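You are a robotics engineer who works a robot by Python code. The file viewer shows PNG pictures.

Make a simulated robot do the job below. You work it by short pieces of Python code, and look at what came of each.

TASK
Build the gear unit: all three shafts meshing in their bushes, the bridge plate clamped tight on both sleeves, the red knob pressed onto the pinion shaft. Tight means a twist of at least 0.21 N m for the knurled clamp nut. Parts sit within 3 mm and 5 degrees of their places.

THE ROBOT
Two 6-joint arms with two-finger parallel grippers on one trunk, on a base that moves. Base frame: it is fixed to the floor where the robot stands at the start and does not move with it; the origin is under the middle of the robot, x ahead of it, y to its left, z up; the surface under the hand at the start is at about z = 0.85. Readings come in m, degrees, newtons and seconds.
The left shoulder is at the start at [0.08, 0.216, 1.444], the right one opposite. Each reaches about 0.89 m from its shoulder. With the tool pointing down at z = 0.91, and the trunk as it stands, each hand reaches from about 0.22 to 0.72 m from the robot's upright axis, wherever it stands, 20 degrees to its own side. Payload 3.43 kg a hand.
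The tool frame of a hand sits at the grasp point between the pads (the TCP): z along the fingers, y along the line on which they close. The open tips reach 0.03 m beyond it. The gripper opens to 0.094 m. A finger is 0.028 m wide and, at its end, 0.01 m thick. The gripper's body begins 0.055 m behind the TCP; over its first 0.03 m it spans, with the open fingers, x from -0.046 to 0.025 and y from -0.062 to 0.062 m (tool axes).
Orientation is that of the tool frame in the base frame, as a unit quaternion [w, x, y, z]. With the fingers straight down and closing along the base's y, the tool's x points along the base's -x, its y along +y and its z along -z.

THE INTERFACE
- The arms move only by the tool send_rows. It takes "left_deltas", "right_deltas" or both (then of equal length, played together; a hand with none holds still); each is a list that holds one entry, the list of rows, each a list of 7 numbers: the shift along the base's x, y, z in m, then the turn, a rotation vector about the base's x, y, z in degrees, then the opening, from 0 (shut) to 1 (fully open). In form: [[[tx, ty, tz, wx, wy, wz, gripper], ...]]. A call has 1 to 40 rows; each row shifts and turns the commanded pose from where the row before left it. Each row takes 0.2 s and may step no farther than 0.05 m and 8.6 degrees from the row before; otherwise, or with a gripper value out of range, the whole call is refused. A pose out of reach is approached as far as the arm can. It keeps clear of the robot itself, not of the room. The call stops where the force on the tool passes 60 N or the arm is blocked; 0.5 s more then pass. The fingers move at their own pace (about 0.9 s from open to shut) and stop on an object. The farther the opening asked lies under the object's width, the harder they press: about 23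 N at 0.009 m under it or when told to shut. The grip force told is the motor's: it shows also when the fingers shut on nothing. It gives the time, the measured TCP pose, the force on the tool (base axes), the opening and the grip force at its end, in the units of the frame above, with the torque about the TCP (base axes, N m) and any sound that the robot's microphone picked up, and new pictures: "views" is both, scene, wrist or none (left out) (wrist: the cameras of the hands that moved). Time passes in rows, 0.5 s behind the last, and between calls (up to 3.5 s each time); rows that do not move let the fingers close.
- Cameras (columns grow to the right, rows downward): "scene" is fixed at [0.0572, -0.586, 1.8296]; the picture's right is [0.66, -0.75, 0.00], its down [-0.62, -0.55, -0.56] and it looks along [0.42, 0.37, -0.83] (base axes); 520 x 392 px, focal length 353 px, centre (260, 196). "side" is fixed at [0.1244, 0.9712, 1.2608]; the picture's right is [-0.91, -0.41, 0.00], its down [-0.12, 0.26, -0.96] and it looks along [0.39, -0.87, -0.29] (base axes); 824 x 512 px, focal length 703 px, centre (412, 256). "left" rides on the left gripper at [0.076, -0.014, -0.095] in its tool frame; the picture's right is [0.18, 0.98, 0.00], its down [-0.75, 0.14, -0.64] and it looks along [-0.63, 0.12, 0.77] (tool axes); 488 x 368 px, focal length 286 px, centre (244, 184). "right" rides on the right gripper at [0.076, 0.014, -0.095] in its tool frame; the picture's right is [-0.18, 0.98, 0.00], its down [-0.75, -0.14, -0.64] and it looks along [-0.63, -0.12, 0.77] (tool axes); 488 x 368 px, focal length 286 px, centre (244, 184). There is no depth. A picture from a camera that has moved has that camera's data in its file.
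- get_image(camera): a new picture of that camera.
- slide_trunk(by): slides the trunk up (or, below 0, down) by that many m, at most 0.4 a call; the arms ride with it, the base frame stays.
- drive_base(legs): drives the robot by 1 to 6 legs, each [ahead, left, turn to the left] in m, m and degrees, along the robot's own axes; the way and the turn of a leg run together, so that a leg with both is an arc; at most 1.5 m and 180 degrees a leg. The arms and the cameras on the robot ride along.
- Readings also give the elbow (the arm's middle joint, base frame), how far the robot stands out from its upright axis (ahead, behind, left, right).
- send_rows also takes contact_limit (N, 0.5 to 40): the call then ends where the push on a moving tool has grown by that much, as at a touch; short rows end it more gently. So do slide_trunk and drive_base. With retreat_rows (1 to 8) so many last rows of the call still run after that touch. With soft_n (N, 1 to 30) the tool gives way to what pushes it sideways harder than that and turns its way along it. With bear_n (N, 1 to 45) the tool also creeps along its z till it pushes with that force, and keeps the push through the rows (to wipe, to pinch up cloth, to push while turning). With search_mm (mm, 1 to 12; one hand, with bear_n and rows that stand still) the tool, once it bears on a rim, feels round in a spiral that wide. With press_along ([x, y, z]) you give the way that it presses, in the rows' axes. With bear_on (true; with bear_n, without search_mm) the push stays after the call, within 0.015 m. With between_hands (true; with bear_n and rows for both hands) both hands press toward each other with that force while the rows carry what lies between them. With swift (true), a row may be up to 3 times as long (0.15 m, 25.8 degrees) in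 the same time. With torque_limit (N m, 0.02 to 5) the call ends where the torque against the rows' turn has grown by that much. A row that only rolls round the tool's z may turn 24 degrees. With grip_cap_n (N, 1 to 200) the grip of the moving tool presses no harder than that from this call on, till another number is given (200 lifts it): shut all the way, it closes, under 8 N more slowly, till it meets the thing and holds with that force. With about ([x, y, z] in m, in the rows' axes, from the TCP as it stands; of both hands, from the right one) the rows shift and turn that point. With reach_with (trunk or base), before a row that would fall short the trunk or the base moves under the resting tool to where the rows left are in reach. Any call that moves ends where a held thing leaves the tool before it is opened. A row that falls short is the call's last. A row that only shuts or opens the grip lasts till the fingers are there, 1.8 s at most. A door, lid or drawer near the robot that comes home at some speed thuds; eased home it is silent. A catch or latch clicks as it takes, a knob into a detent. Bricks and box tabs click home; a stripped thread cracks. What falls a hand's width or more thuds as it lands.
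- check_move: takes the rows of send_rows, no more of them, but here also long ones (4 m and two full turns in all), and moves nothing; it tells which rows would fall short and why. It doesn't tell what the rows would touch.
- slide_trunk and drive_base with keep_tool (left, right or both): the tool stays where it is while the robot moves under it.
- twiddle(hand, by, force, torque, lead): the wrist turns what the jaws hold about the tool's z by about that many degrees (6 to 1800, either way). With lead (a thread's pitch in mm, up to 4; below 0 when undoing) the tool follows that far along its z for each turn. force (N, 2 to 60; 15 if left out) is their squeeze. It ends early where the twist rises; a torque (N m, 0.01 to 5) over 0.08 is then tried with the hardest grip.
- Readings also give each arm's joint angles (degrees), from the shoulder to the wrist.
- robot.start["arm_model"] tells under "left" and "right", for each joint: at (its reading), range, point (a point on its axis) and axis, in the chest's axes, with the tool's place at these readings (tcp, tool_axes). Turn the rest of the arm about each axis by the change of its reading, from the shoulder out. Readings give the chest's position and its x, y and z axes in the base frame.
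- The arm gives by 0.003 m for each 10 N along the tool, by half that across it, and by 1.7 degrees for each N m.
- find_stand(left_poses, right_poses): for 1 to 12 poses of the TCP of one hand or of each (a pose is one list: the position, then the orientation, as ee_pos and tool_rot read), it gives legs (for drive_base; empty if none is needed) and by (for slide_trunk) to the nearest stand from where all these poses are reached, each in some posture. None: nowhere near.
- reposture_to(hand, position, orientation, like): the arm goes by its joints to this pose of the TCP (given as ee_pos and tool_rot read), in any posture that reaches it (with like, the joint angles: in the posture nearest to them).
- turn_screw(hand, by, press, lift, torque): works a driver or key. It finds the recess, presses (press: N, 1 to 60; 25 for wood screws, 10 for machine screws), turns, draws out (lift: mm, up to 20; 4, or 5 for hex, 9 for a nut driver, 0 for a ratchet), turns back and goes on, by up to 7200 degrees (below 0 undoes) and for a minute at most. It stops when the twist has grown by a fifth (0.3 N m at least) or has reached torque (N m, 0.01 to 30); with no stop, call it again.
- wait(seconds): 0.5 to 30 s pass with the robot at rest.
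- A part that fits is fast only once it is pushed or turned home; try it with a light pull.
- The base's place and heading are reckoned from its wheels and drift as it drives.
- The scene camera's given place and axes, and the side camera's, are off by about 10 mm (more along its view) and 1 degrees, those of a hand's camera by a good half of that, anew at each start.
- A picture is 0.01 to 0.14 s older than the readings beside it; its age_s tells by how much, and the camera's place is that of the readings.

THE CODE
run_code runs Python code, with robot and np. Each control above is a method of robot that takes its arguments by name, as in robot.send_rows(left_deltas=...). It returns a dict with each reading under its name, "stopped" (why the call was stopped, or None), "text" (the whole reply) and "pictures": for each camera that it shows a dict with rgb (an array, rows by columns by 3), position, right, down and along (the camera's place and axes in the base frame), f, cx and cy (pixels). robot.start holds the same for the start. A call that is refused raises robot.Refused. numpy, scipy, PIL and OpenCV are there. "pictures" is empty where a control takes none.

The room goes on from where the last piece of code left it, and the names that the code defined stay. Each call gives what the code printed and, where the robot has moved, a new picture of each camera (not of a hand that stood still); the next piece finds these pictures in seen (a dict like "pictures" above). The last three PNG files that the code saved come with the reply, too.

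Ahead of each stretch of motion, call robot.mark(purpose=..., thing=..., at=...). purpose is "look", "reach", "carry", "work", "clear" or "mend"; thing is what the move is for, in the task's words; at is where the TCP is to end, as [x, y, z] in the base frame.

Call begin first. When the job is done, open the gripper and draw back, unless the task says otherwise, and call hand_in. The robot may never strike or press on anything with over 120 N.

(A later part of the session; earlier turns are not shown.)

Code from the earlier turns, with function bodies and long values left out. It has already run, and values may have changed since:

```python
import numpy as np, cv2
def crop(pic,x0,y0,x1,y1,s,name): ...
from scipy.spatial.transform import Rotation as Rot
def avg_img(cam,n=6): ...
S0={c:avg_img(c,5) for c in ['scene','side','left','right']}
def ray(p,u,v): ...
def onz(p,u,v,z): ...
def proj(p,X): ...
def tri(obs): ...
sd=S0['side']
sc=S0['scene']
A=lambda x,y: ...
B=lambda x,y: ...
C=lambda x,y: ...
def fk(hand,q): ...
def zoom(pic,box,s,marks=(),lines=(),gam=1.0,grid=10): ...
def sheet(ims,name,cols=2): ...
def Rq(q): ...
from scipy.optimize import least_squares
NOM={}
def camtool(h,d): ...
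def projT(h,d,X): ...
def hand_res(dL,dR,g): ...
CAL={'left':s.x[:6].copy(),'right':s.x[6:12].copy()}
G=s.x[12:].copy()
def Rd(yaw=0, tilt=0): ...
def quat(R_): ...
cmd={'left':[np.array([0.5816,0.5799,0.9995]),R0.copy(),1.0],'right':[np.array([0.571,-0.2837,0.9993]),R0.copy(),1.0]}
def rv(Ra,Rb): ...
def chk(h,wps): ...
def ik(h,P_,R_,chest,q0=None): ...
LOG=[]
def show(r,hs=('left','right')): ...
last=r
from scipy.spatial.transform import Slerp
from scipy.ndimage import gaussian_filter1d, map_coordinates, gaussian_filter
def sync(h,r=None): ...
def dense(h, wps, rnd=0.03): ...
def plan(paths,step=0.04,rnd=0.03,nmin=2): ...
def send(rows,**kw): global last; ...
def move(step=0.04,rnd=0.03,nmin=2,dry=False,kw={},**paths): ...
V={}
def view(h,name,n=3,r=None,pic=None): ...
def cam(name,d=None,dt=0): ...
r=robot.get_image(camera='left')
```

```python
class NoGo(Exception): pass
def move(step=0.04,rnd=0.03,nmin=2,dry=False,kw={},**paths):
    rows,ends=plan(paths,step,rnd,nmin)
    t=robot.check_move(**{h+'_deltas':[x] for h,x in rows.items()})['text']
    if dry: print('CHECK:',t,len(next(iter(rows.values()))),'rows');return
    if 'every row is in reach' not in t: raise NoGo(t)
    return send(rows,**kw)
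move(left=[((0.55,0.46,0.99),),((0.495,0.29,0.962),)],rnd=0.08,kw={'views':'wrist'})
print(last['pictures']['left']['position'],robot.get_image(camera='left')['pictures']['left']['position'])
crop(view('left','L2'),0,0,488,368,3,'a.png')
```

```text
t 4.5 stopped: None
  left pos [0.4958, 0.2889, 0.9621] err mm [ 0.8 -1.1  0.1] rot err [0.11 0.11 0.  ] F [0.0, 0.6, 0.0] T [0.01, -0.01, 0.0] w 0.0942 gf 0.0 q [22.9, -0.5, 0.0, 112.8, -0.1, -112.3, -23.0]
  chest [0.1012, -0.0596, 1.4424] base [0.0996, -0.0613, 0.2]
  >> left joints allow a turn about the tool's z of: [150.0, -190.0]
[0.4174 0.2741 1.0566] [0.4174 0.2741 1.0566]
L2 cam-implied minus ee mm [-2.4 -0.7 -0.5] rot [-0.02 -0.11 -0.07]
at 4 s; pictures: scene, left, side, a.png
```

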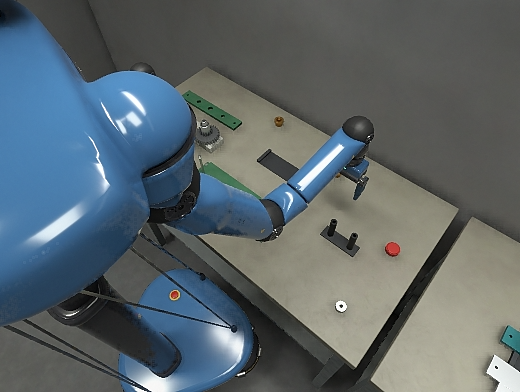

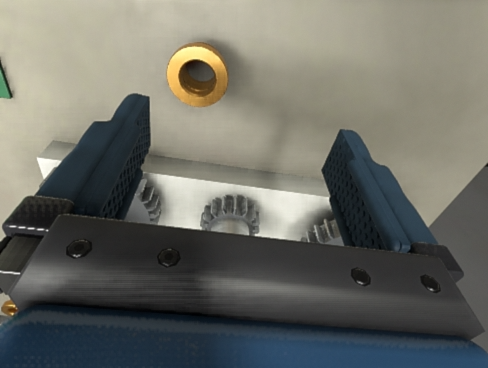

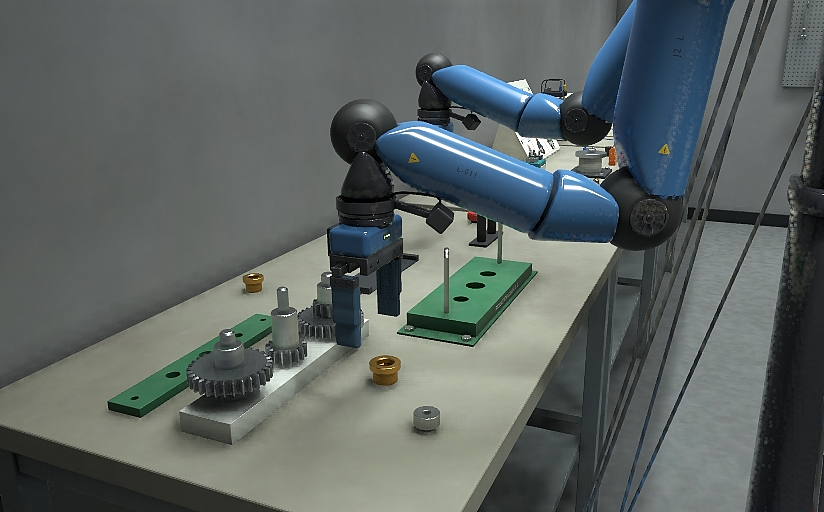

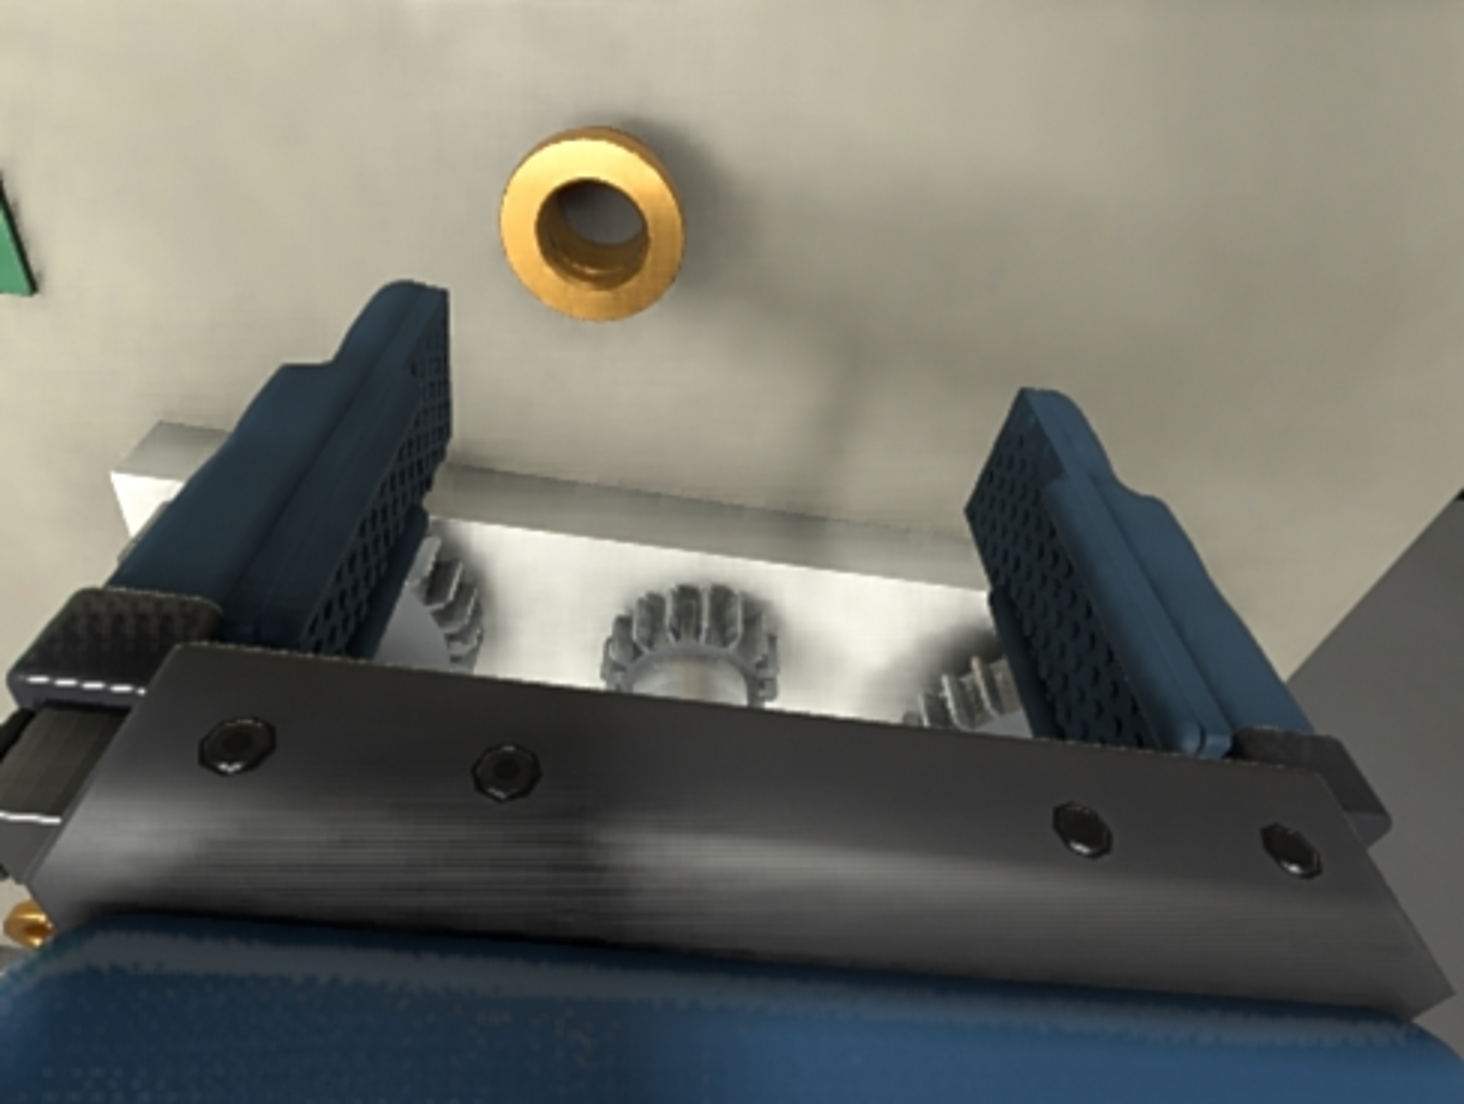

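```python
def circ(c,r,ang,Rz=None):
    d=np.stack([r*np.cos(ang),r*np.sin(ang),0*ang],1)
    return np.asarray(c,float)+(d if Rz is None else d@Rz.T)
def edges_along(p,uv,nrm,w=3.0,sig=0.6,thr=4):
    img=gaussian_filter(np.asarray(p['rgb'],float),(sig,sig,0));ts=np.arange(-w,w+.01,0.1);out=[]
    for q,n in zip(uv,nrm):
        X=q[None]+ts[:,None]*n[None]
        if X.min()<1 or X[:,0].max()>img.shape[1]-1 or X[:,1].max()>img.shape[0]-1: continue
        f=lambda Y:np.stack([map_coordinates(img[...,k],[Y[:,1]-.5,Y[:,0]-.5],order=1) for k in range(3)],1)
        g=np.linalg.norm(f(X+n*.5)-f(X-n*.5),axis=1);i=int(np.argmax(g))
        if g[i]<thr or i<2 or i>len(ts)-3: continue
        a=max(0,i-9);b=min(len(ts),i+10);ww=np.clip(g[a:b]-0.6*g[i],0,None)
        out.append(q+n*(ww@ts[a:b])/ww.sum())
    return np.array(out).reshape(-1,2)
def circ_edges(p,c,r,arcs=((0,360),),w=3.0,da=6,**k):
    ang=np.radians(np.concatenate([np.arange(a,b,da) for a,b in arcs]).astype(float))
    uv=proj(p,circ(c,r,ang));t=proj(p,circ(c,r,ang+.01))-uv;t/=np.linalg.norm(t,axis=1)[:,None]
    return edges_along(p,uv,np.stack([t[:,1],-t[:,0]],1),w,**k)
def backz(p,uv,z):
    d=p['along']+np.outer((uv[:,0]-p['cx'])/p['f'],p['right'])+np.outer((uv[:,1]-p['cy'])/p['f'],p['down'])
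    return p['position']+d*((z-p['position'][2])/d[:,2])[:,None]
def circ_res(p,uv,c,r):
    f=lambda U:np.linalg.norm(backz(p,U,c[2])[:,:2]-np.asarray(c[:2]),axis=1)
    d=f(uv);g=np.hypot(f(uv+[.1,0])-d,f(uv+[0,.1])-d)/.1
    return (d-r)/np.maximum(g,1e-9)
def fitc(p,c,r,arcs=((0,360),),ws=(5,2.5,1.5),fixr=False,**k):
    c=np.array(c,float)
    for w in ws:
        uv=circ_edges(p,c,r,arcs,w,**k)
        s=least_squares(lambda x:np.r_[circ_res(p,uv,[x[0],x[1],c[2]],x[2]),(x[2]-r)*(1e6 if fixr else 1)],[c[0],c[1],r],loss='soft_l1',f_scale=0.3,x_scale=1e-3)
        c[:2]=s.x[:2];r=s.x[2]
    e=s.fun[:-1];keep=np.abs(e)<max(0.5,2.5*np.median(np.abs(e)))
    return c,r,uv[keep],float(np.std(e[keep]))
ALL=np.radians(np.arange(0,361,5.))
def drawc(p,cs,pad=15,s=6,marks=(),gam=1.0):
    ls=[proj(p,circ(c,r,ALL)) for c,r in cs];a=np.vstack(ls)
    return zoom(p,(a[:,0].min()-pad,a[:,1].min()-pad,a[:,0].max()+pad,a[:,1].max()+pad),s,marks,ls,gam)
p=cam('L2')
c0=onz(p,198,77,0.875);print(c0)
c,r_,uv,e=fitc(p,c0,0.02,arcs=((-110,110),));print(c,r_,e)
c2,r2,uv2,e=fitc(p,c0,0.012);print(c2,r2,e)
sd2=avg_img('side',6)
sheet([drawc(p,[(c,r_),(c2,r2)],s=8,marks=np.vstack([uv,uv2])),zoom(sd2,(360,345,410,395),14)],'a.png')
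sheet([zoom(sd2,(325,280,410,355),9,gam=.7),zoom(sd,(40,330,200,440),5,gam=.7)],'b.png')
```

```text
[0.4895 0.2585 0.875 ]
[0.4909 0.2584 0.875 ] 0.019315503586851614 0.15955492824313985
[0.4909 0.2584 0.875 ] 0.012059147719714499 0.1277750109183772
at 4 s; pictures: a.png, b.png
```

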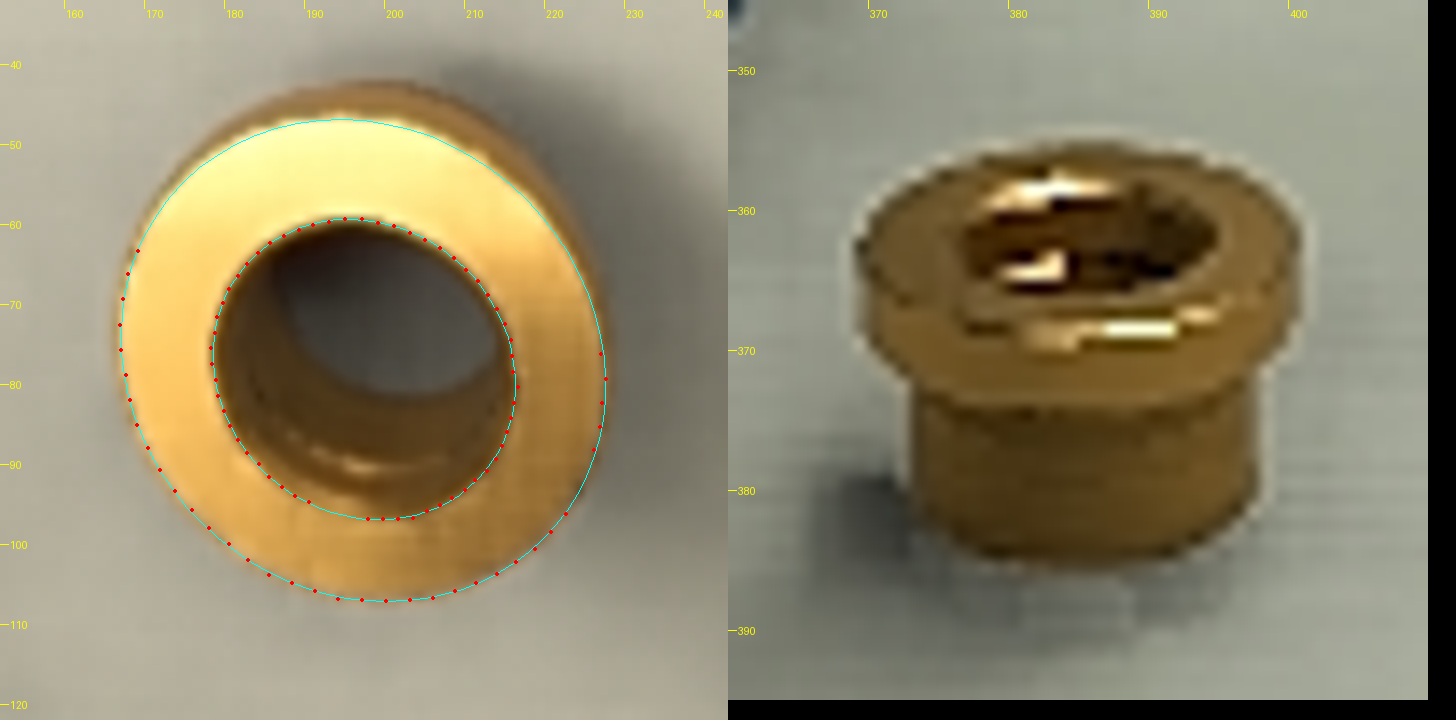

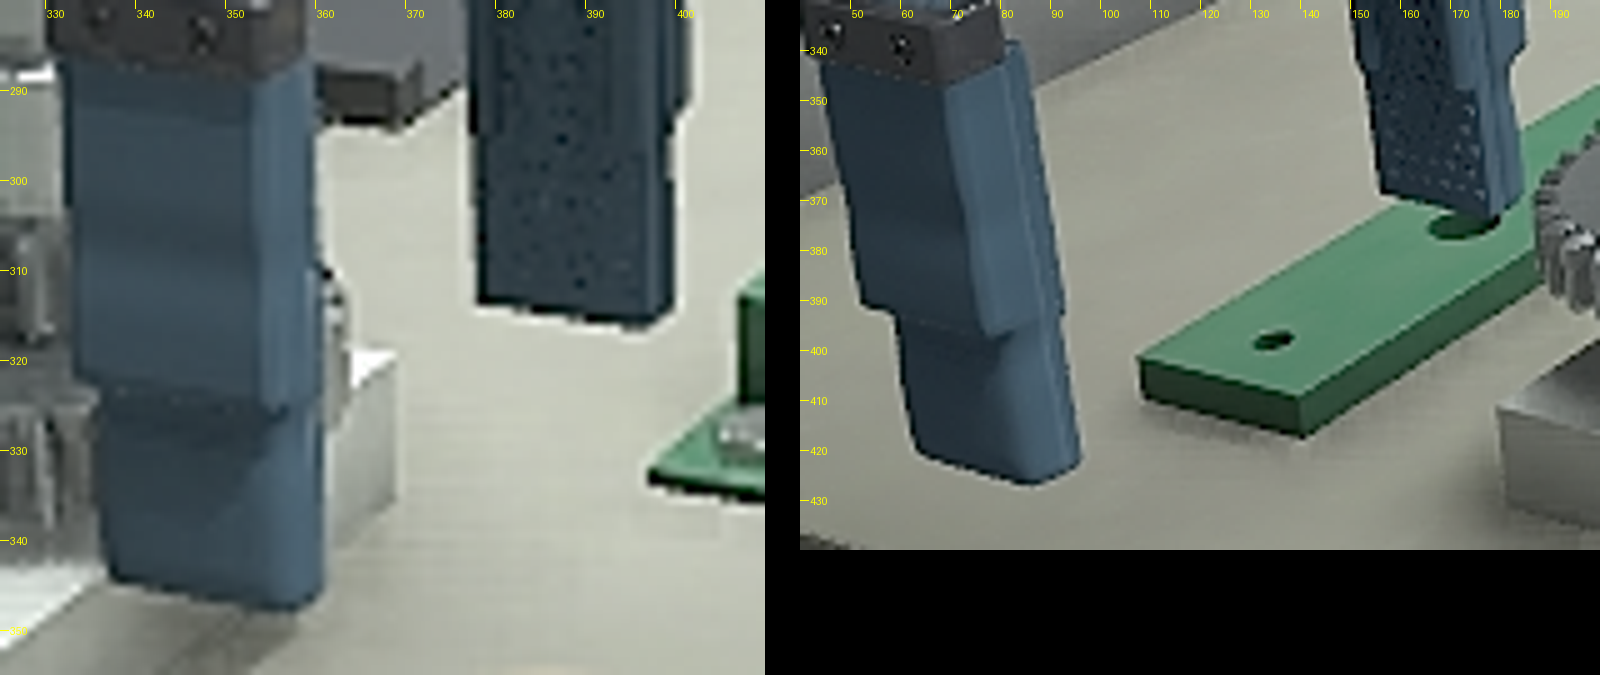

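```python
sheet([zoom(cam('R1'),(300,0,488,210),4,gam=.7,grid=20),zoom(cam('R0'),(280,0,488,270),3.3,gam=.7,grid=20)],'a.png')
sheet([zoom(sc,(125,80,255,200),7,gam=.8),zoom(sc,(245,105,410,265),5,gam=.8)],'b.png')
sheet([zoom(sd,(330,190,545,355),7,gam=.8)],'c.png',1)
```

```text
at 4 s; pictures: a.png, b.png, c.png
```

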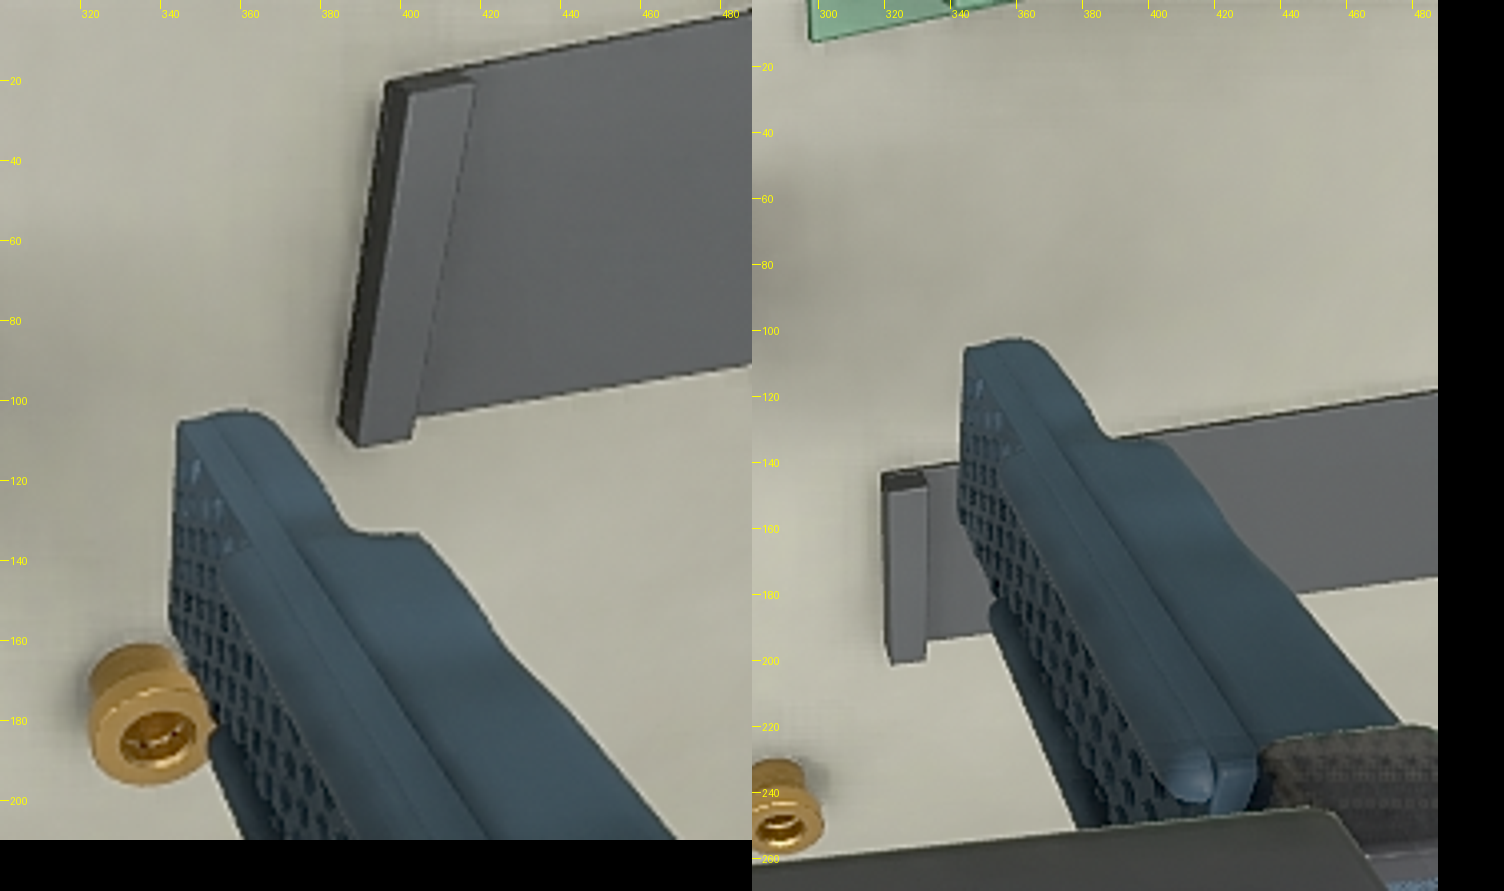

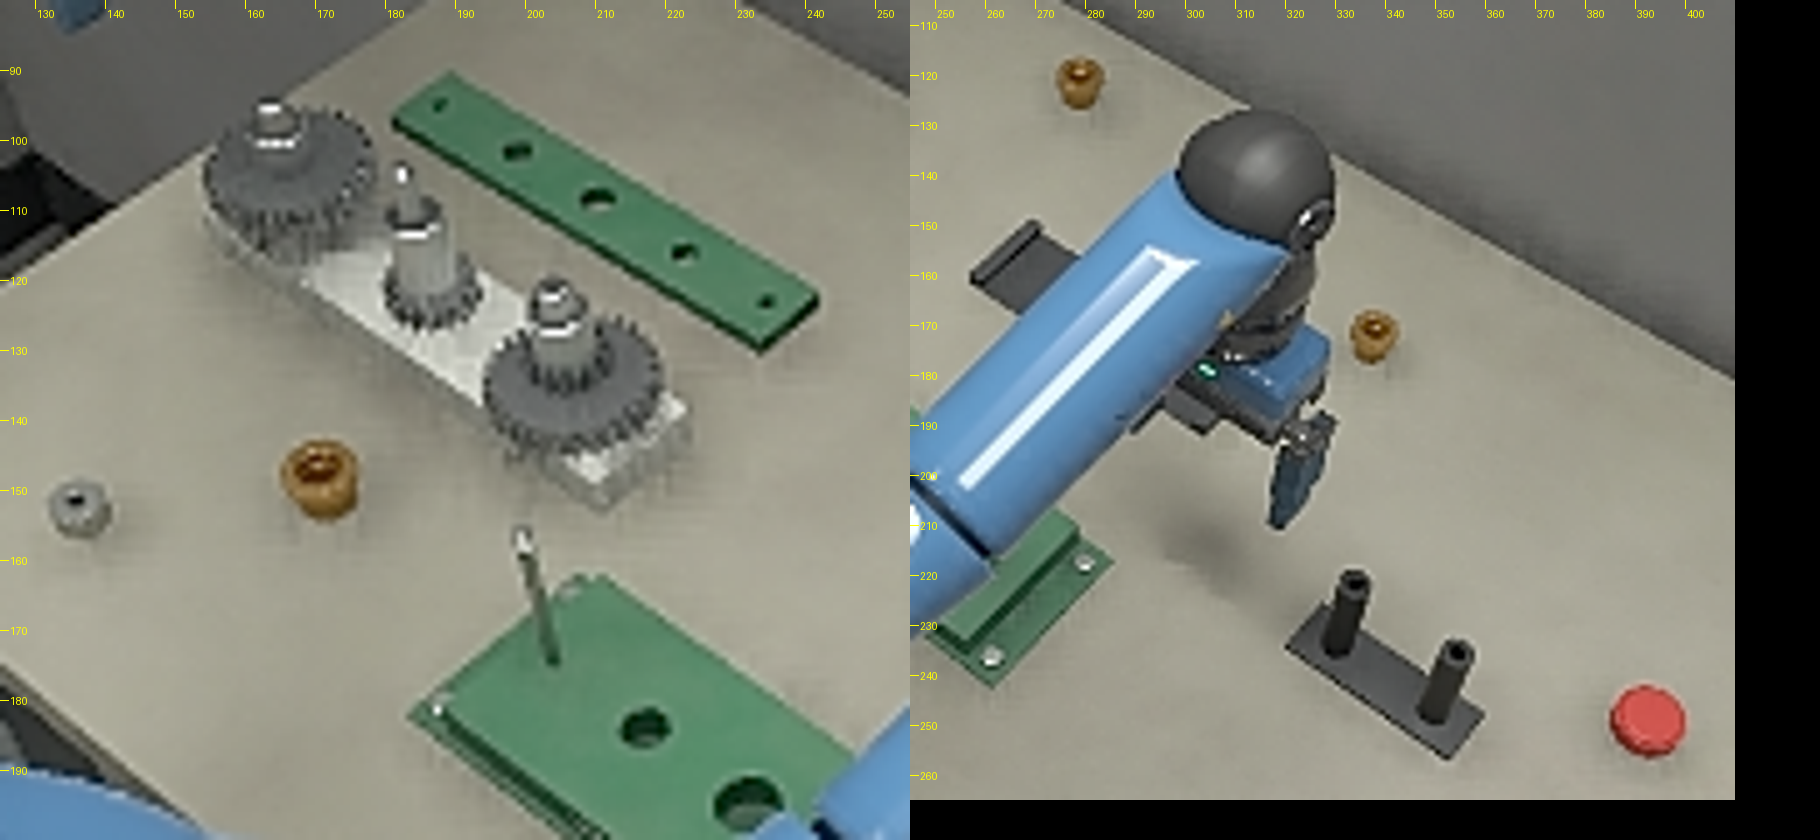

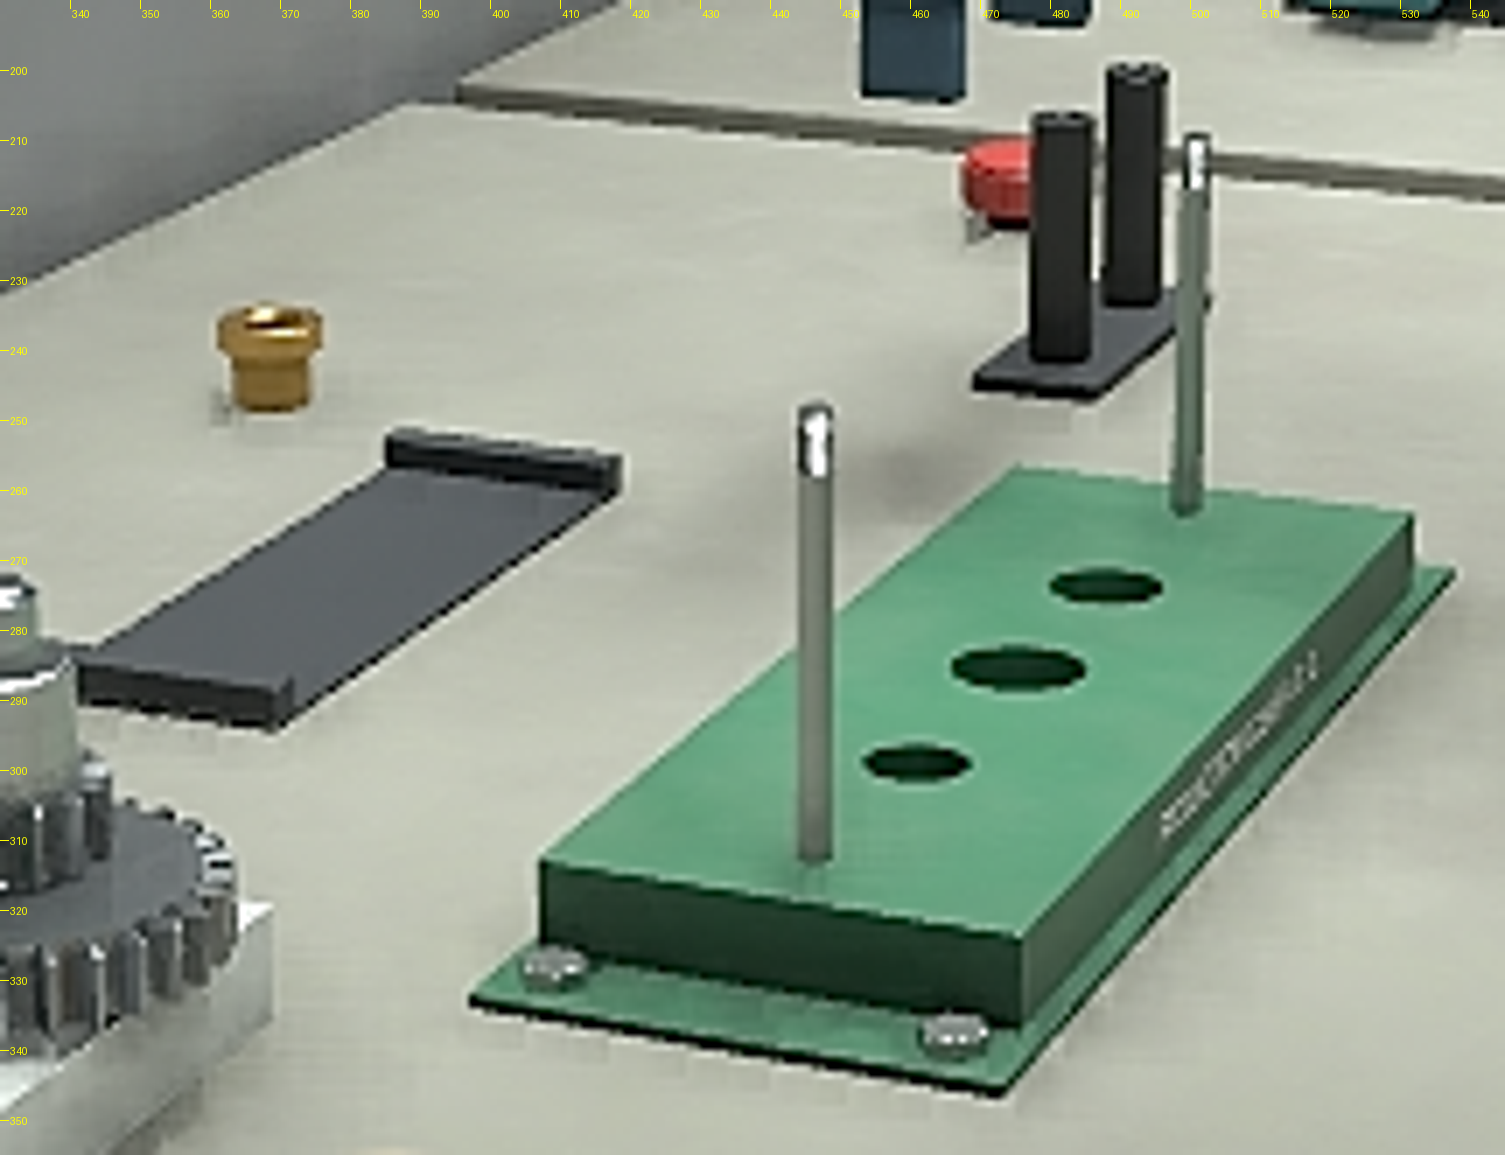

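```python
s1=lambda x,y:('scene',125+x/7,80+y/7)
s2=lambda x,y:('scene',245+(x-910)/5,105+y/5)
s3=lambda x,y:('side',330+x/7,190+y/7)
sA=lambda x,y:('side',90+x/4,230+y/4)
sB=lambda x,y:('side',330+x/5,170+y/5)
sC=lambda x,y:('scene',110+x/4,70+y/4)
sD=lambda x,y:('side',40+(x-800)/5,330+y/5)
h3=lambda n,x,y:(n,x/3,y/3)
r1=lambda x,y:('R1',300+x/4,y/4)
r0=lambda x,y:('R0',280+(x-752)/3.3,y/3.3)
OBS={'bushL':[('L2',*proj(cam('L2'),c2)),('side',385,362),s1(319,467)],
'bushS2':[h3('R0',866,747),r1(158,737),s3(270,320),s2(1374,329)],
'bushS1':[sA(653,185),s2(1080,75)],
'trayA':[r1(408,93),r0(888,490),s3(622,455)],'trayB':[r1(357,446),r0(892,665),s3(398,427)],'T_trayC':[r1(386,81),r0(882,473),s3(621,488)],
'bfFR':[h3('R0',895,38),s2(1112,562)],'bfFL':[h3('L2',35,293),s3(469,998)],'bfNL':[s3(1002,1088),s1(407,716)],'bfNR':[s3(1456,570),s2(992,686)],
'rackNR':[h3('L2',112,473),s3(273,905),s1(592,480)],'T_rackNR':[h3('L2',160,422),s3(273,1018),s1(602,512)],
'rackNL':[h3('L0',231,94),sA(566,776)],'T_rackNL':[h3('L0',272,73),sA(568,858)],'rackFL':[h3('L0',273,359),sA(359,728),h3('L1',484,18)],
'h1':[h3('L0',66,528),sD(1273,340),s1(440,104)],'h2':[h3('L1',181,299),sD(1463,225),s1(517,151)],'h3':[sA(462,493),s1(597,198)],'h4':[sA(592,420),s1(683,251)],'h5':[sA(692,358),s1(766,301)],
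'plNL':[h3('L1',475,265),sD(1300,397),s1(392,119)],'T_plNL':[h3('L1',482,251),sD(1301,438)],'plFL':[h3('L1',477,413),sD(1139,358),s1(451,71)],
'sl1':[h3('R0',293,440),s3(1062,118),s2(1353,583)],'sl2':[h3('R0',17,487),s3(1137,69),s2(1458,652)],
'stNL':[h3('R0',452,218),s3(1097,390),s2(1286,646)],'stFL':[h3('R0',500,349),s3(973,378)],'stNR':[h3('R0',63,292),s2(1448,757)],
'b1':[s3(917,763),s1(646,727)],'b2':[s3(1018,668),s1(748,804)],'stud1top':[s3(815,405),s1(521,532)],'stud1bot':[s3(815,859),s1(553,661)],
'nut1':[sA(1346,728),s1(77,500)],'nut2':[sB(1235,279),sC(925,943)],'knob':[s3(1018,152),s2(1648,718)],
'wheel':[sA(548,405),s1(268,106)],'pinion':[sA(771,234),s1(401,172)],'comp':[sA(953,175),s1(552,287)]}
FOBS=[('L2',(-.0135,-.047,.03),'side',378.0,313.7),('L2',(.0135,-.047,.03),'side',395.3,316.5),('L2',(.0135,.047,.03),'side',361,345),
('L0',(-.0135,-.047,.03),'side',156.2,368.6),('L0',(.0135,-.047,.03),'side',177.8,373.5),('L0',(.0135,.047,.03),'side',96.2,422),
('R0',(-.0135,-.047,.03),'side',330+1013/7-3.0,190+24/7)]
FOBS=FOBS[:-1]
FIX={'side':sd,'scene':sc};FD={'side':np.zeros(6),'scene':np.zeros(6)}
def fcam(n,d=None,pic=None):
    d=FD[n] if d is None else d;p=FIX[n];R_=Rot.from_rotvec(d[3:]).as_matrix()
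    return {**p,'rgb':(pic or p)['rgb'],'position':p['position']+d[:3],'right':R_@p['right'],'down':R_@p['down'],'along':R_@p['along']}
PT={};ZT=0.85;DV={}
def BA(verbose=True):
    global G,ZT
    vs=sorted({o[0] for ob in OBS.values() for o in ob if o[0] in V}|{f[0] for f in FOBS});names=list(OBS)
    getc=lambda n:fcam(n) if n in FIX else cam(n)
    for n in names:
        if n not in PT: PT[n]=tri([(getc(o[0]),o[1],o[2]) for o in OBS[n]])[0]
    x0=np.r_[CAL['left'],CAL['right'],G,FD['side'],FD['scene'],ZT,np.zeros(6),np.concatenate([DV.get(v,np.zeros(3)) for v in vs]),np.concatenate([PT[n] for n in names])]
    def f(x,lab=None):
        dL,dR,g,fs,fc,zt,odo=x[:6],x[6:12],x[12:21],x[21:27],x[27:33],x[33],x[34:40];k=40
        dv={v:x[k+3*i:k+3*i+3] for i,v in enumerate(vs)};k+=3*len(vs)
        cs={'side':fcam('side',fs),'scene':fcam('scene',fc)}
        off={v:dv[v]+(odo[:3] if v in('L0','R0') else 0) for v in vs}
        for v in vs: cs[v]=cam(v,dL if V[v]['h']=='left' else dR,off[v])
        r=hand_res(dL,dR,g)
        for d in(fs,fc): r+=list(d[:3]/0.012)+list(d[3:]/np.radians(1))
        r+=list(odo/np.array([.002,.002,.0003,1,1,1]))+[(zt-0.85)/0.005]
        for v in vs: r+=list(dv[v]/np.array([.0008,.0008,.0004]))
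        for i,n in enumerate(names):
            X=x[k+3*i:k+3*i+3]
            for o in OBS[n]:
                e=(proj(cs[o[0]],X)-o[1:3]);r+=list(e/(o[3] if len(o)>3 else 0.45))
                if lab is not None and np.abs(e).max()>0.9: lab.append((n,o[0],np.round(e,1)))
            if n.startswith('T_'): r.append((X[2]-zt)/0.0003)
        for v,pt,cn,u,w in FOBS:
            e=proj(cs[cn],V[v]['t']+off[v]+V[v]['R']@np.array(pt))-[u,w];r+=list(e/0.5)
            if lab is not None and np.abs(e).max()>0.9: lab.append(('finger',v,np.round(e,1)))
        return np.array(r)
    s=least_squares(f,x0,x_scale=1e-3,loss='soft_l1',f_scale=2.0,max_nfev=30);x=s.x
    sg=np.sqrt(np.diag(np.linalg.inv(s.jac.T@s.jac)))
    CAL['left'],CAL['right'],G,FD['side'],FD['scene'],ZT=x[:6],x[6:12],x[12:21],x[21:27],x[27:33],x[33];k=40
    for v in vs: DV[v]=x[k:k+3];k+=3
    for n in names:
        PT[n]=x[k:k+3]
        if verbose: print(n,PT[n],np.round(sg[k:k+3]*1e3,1))
        k+=3
    lab=[];f(x,lab);print('cost',s.cost,len(s.fun)-len(x),lab);print('zt',ZT,sg[33],'odo',x[34:37])
    for n,d in list(CAL.items())+list(FD.items()): print(n,np.round(d[:3]*1e3,1),np.round(np.degrees(d[3:]),2))
    print({v:np.round(DV[v]*1e3,1).tolist() for v in vs})
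BA()
```

```text
bushL [0.4913 0.2585 0.8748] [0.8 0.8 0.8]
bushS2 [ 0.7883 -0.2701  0.8741] [1.3 0.8 1.5]
bushS1 [0.8516 0.0413 0.8751] [1.6 1.6 1.7]
trayA [ 0.6556 -0.2267  0.8601] [0.9 0.8 1.1]
trayB [ 0.7247 -0.2264  0.8609] [1.1 0.8 1.3]
T_trayC [ 0.6556 -0.2267  0.8505] [0.9 0.8 0.9]
bfFR [ 0.5414 -0.2391  0.8455] [1.4 1.1 5.2]
bfFL [0.54   0.1203 0.8521] [1.1 1.4 1.3]
bfNL [0.4218 0.1195 0.8515] [1.1 1.8 1.2]
bfNR [ 0.4208 -0.24    0.8512] [1.2 1.7 1.4]
rackNR [0.5752 0.1412 0.8759] [1.  1.1 1. ]
T_rackNR [0.5757 0.1411 0.8504] [0.9 1.  0.9]
rackNL [0.5745 0.4599 0.8763] [1. 1. 1.]
T_rackNL [0.5757 0.4593 0.8506] [0.9 0.9 0.9]
rackFL [0.6455 0.4584 0.8741] [0.9 0.8 1. ]
h1 [0.7292 0.4235 0.8574] [2.3 3.  2.2]
h2 [0.7359 0.3702 0.861 ] [1.2 1.2 1.4]
h3 [0.7382 0.3047 0.8625] [1.5 1.6 1.4]
h4 [0.7375 0.2355 0.8617] [1.4 1.6 1.4]
h5 [0.7391 0.1725 0.8615] [1.4 1.6 1.4]
plNL [0.71   0.4532 0.8605] [1.1 0.9 1.2]
T_plNL [0.7101 0.4535 0.8505] [1.  0.9 0.9]
plFL [0.759  0.4539 0.8608] [1.3 1.  1.4]
sl1 [ 0.5797 -0.3859  0.9292] [1.1 1.2 1.5]
sl2 [ 0.58   -0.4562  0.9292] [1.1 1.6 1.4]
stNL [ 0.5609 -0.3617  0.8528] [1.  1.  1.5]
stFL [ 0.6006 -0.3627  0.8524] [1.1 1.1 1.6]
stNR [ 0.5601 -0.4797  0.8546] [1.1 1.8 2. ]
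b1 [0.4813 0.0085 0.8744] [1.1 1.7 1.1]
b2 [ 0.481  -0.06    0.8745] [1.1 1.7 1.2]
stud1top [0.4814 0.0708 0.9747] [1.1 1.8 1. ]
stud1bot [0.4808 0.0722 0.8747] [1.1 1.7 1.1]
nut1 [0.3981 0.3446 0.8693] [1.2 1.8 1.2]
nut2 [ 0.4097 -0.5367  0.8678] [1.4 1.9 1.8]
knob [ 0.6514 -0.5571  0.8733] [1.8 2.2 2. ]
wheel [0.6105 0.4088 0.9565] [1.4 1.5 1. ]
pinion [0.6104 0.2985 0.9704] [1.3 1.5 0.9]
comp [0.6104 0.1895 0.956 ] [1.2 1.6 1. ]
cost 327.3635223798603 121 [('bushS2', 'R0', array([0.2, 1.3])), ('h1', 'L0', array([52.1,  0.5])), ('h1', 'side', array([11.7, -0.6])), ('h1', 'scene', array([1.1, 2.8])), ('finger', 'L2', array([1.3, 0.1])), ('finger', 'L0', array([-1. , -0.1]))]
zt 0.8504880750457748 0.0008498539784533546 odo [ 0.0008 -0.0007  0.0001]
left [ 0.7 -2.7 -5.1] [-0.87 -0.26 -0.29]
right [0.5 0.8 3.6] [ 0.47 -0.01 -0.14]
side [ 2.3 11.9  1.5] [ 0.44 -0.52 -0.2 ]
scene [1.3 8.6 4.4] [ 1.03  0.76 -0.43]
{'L0': [0.1, 0.2, 0.0], 'L1': [-0.5, -0.8, -0.0], 'L2': [0.6, 0.5, -0.1], 'R0': [0.0, -0.3, 0.2], 'R1': [-0.3, 0.3, -0.1]}
at 4 s; pictures: none, as the robot has not moved
```

```python
OBS['h2'].append(OBS['h1'].pop(0))
OBS['b3']=[s3(1106,586),sC(548,540)+(6.0,)]
BA(False)
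for n in('bushL','b1','b2','b3','stud1top','h1','h2','h3','h4','h5'):print(n,PT[n])
sdc=fcam('side')
for n,(x,y),z in (('b3',(1106,586),PT['b2'][2]),('stud2',(1187,513),PT['b2'][2])): print(n,onz(sdc,*s3(x,y)[1:],z))
def bias(h,n=6):
    e=[np.array(l[1][h][1])-l[1][h][0] for l in LOG[-n:] if h in l[1]];return np.mean(e,0)
print('view est - cmd',V['L2']['t']+DV['L2']-cmd['left'][0])
def grip(h,g,n=1,**kw):
    return send({h:[[0,0,0,0,0,0,float(g)]]*n},**kw)
b=PT['bushL'];off=V['L2']['t']+DV['L2']-cmd['left'][0]
tgt=np.array([b[0],b[1],0.8985])-off
robot.mark(purpose='reach',thing='large bush',at=list(map(float,tgt)))
move(left=[(tgt+[0,0,0.035],None,0.62),(tgt,None,0.58)],step=0.025)
p=view('left','L3')
c,r_,uv,e=fitc(p,b,0.012);print(c,r_,e,'in tool',V['L3']['R'].T@(c-V['L3']['t']))
crop(p,0,0,488,368,3,'a.png')
```

```text
cost 36.92799622371651 122 [('bushS2', 'R0', array([0.2, 1.2])), ('finger', 'L2', array([1.2, 0.1]))]
zt 0.8500518907855648 0.0008418199723220218 odo [ 0.0009 -0.001   0.0001]
left [ 0.8 -2.2 -4.7] [-0.76 -0.38 -0.16]
right [0.5 0.5 3.9] [ 0.4  -0.09 -0.22]
side [ 0.  11.8  3.2] [ 0.53 -0.53 -0.09]
scene [0.8 4.7 2.3] [ 1.18  0.67 -0.32]
{'L0': [0.1, 0.0, 0.1], 'L1': [-0.5, -0.6, -0.1], 'L2': [0.4, 0.5, -0.0], 'R0': [0.0, -0.2, 0.1], 'R1': [-0.0, 0.2, -0.1]}
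bushL [0.4911 0.2585 0.8748]
b1 [0.4813 0.0082 0.874 ]
b2 [ 0.4812 -0.0604  0.874 ]
b3 [ 0.4811 -0.1264  0.874 ]
stud1top [0.4813 0.0703 0.9745]
h1 [0.7347 0.4364 0.8618]
h2 [0.7359 0.3704 0.8609]
h3 [0.738  0.3054 0.8628]
h4 [0.7375 0.2362 0.8618]
h5 [0.7392 0.1731 0.8616]
b3 [ 0.481  -0.1263  0.874 ]
stud2 [ 0.4802 -0.1907  0.874 ]
view est - cmd [-0.     -0.001  -0.0001]
t 6.4 stopped: None
  left pos [0.4924, 0.2582, 0.8987] err mm [ 1.2 -1.2  0.1] rot err [-0.34  0.   -0.11] F [0.4, 0.4, 0.2] T [-0.02, 0.02, -0.02] w 0.0594 gf 0.2 q [18.6, -4.4, 0.0, 105.4, 0.3, -101.2, -18.5]
  chest [0.1014, -0.0597, 1.4424] base [0.0996, -0.0613, 0.2]
  >> left joints allow a turn about the tool's z of: [150.0, -190.0]
L3 cam-implied minus ee mm [-1.1 -0.5  0. ] rot [0.03 0.01 0.09]
[0.4921 0.2574 0.8748] 0.012406960523403163 0.18677501039010894 in tool [-0.0003 -0.0003  0.0239]
at 6 s; pictures: scene, left, side, a.png
```

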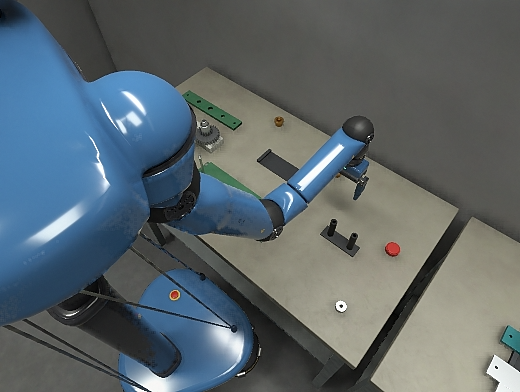

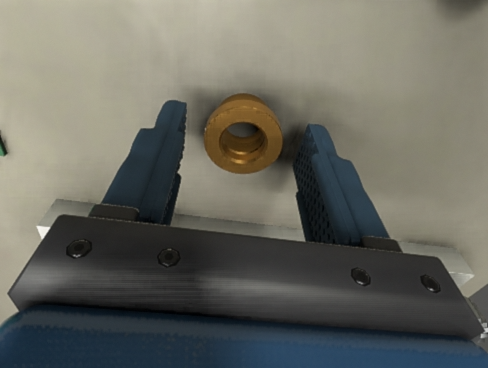

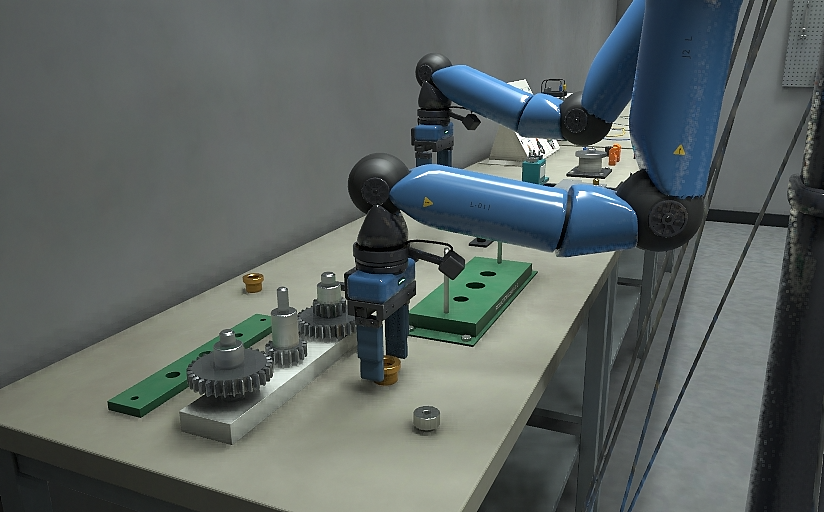

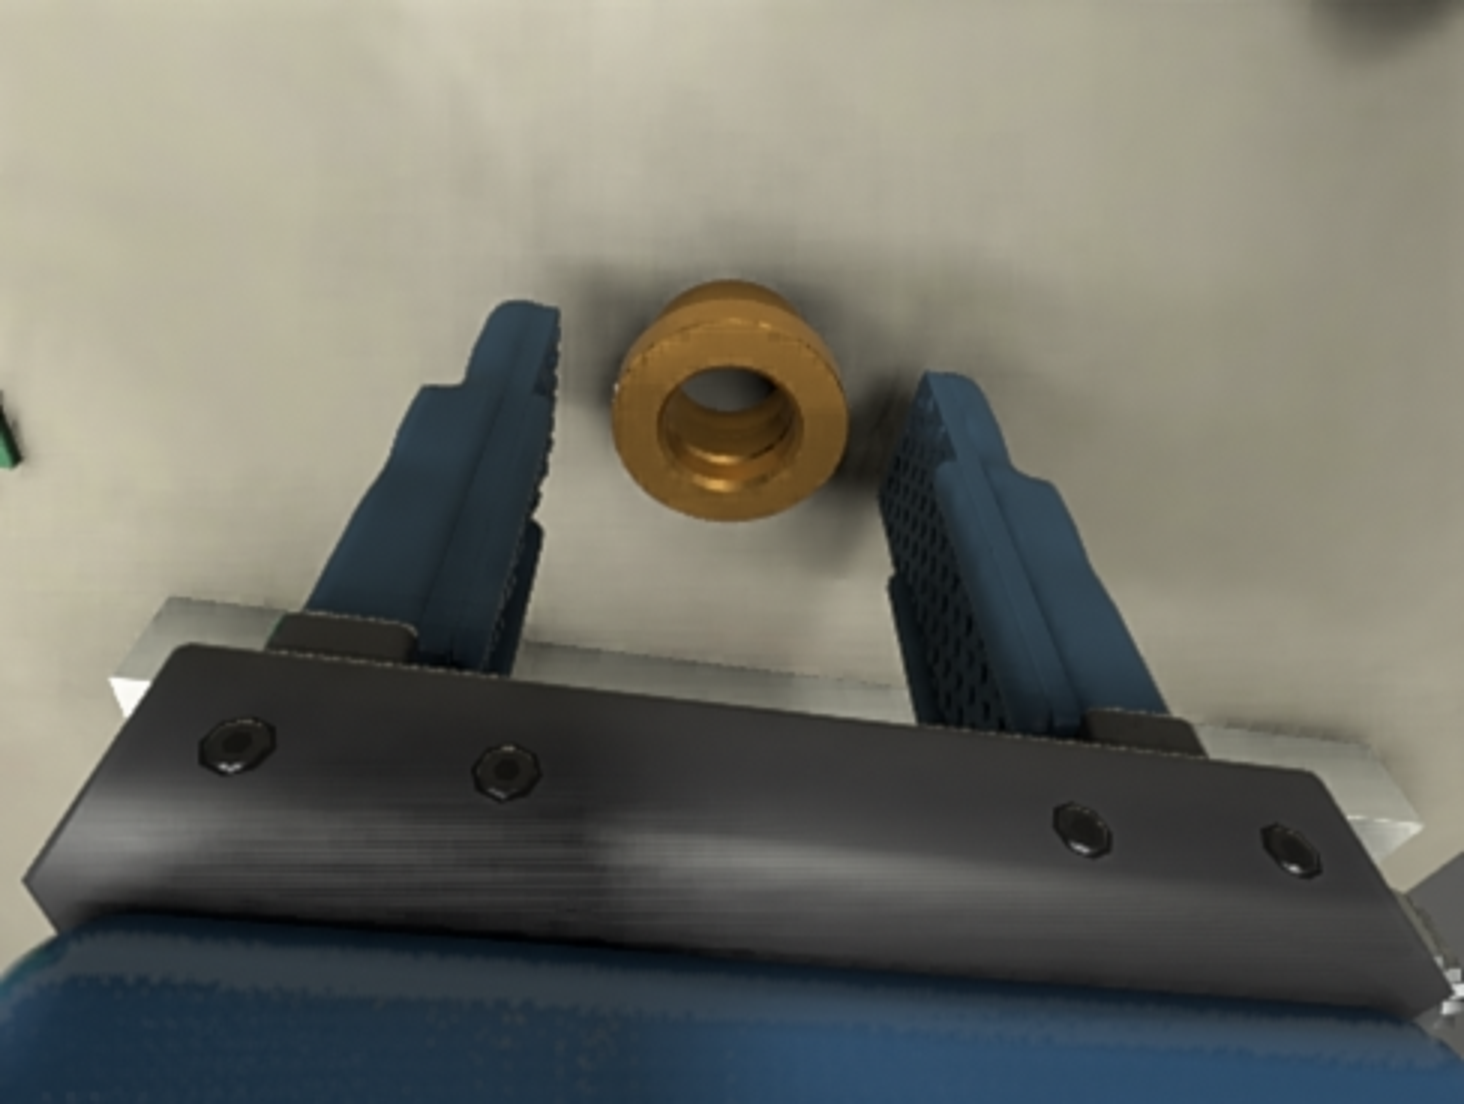

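```python
OBS['bushL'].append(('L3',*proj(p,c),0.2))
OBS['rackNR'].append(h3('L3',110,678));OBS['T_rackNR'].append(h3('L3',169,597));OBS['rackNL'].append(h3('L3',1423,825));OBS['T_rackNL'].append(h3('L3',1368,743));OBS['bfFL'].append(h3('L3',17,467))
grip('left',0.0)
p=view('left','L4')
c,r_,uv,e=fitc(p,b,0.012);print(c,r_,e,'in tool',V['L4']['R'].T@(c-V['L4']['t']))
b2=PT['b2']
robot.mark(purpose='carry',thing='large bush',at=[float(b2[0]),float(b2[1]),0.9225])
x,y,z=cmd['left'][0]
move(left=[((x,y,0.945),),((0.535,0.09,0.96),),((0.535,0.03,0.96),),((0.503,-0.052,0.955),)],rnd=0.04)
p=view('left','L5');crop(p,0,0,488,368,3,'a.png')
```

```text
t 7.0 stopped: None
  left pos [0.4919, 0.2578, 0.8985] err mm [ 0.7 -1.6 -0.1] rot err [-0.34  0.   -0.11] F [-0.9, -0.6, -0.2] T [0.01, 0.02, 0.0] w 0.0394 gf 22.5 q [18.5, -4.4, 0.0, 105.4, 0.3, -101.1, -18.4]
  chest [0.1012, -0.0597, 1.4424] base [0.0996, -0.0613, 0.2]
  >> left joints allow a turn about the tool's z of: [150.0, -190.0]
L4 cam-implied minus ee mm [-1.1 -0.6 -0. ] rot [0.01 0.03 0.09]
[0.4908 0.2571 0.8748] 0.011364175151721884 0.20990937843808377 in tool [ 0.0006 -0.0003  0.0237]
t 10.0 stopped: None
  left pos [0.5057, -0.0538, 0.9541] err mm [ 2.7 -1.8 -0.9] rot err [-0.11  0.    0.  ] F [-0.6, -1.0, -0.7] T [-0.03, -0.05, -0.03] w 0.0394 gf 23.2 q [-32.7, 5.8, 0.0, 103.8, 0.0, -109.6, 32.8]
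  chest [0.1015, -0.0596, 1.4424] base [0.0996, -0.0613, 0.2]
  >> left joints allow a turn about the tool's z of: [200.0, -140.0]
L5 cam-implied minus ee mm [-1.8  1.2  0.4] rot [ 0.12  0.09 -0.02]
at 10 s; pictures: scene, left, side, a.png
```

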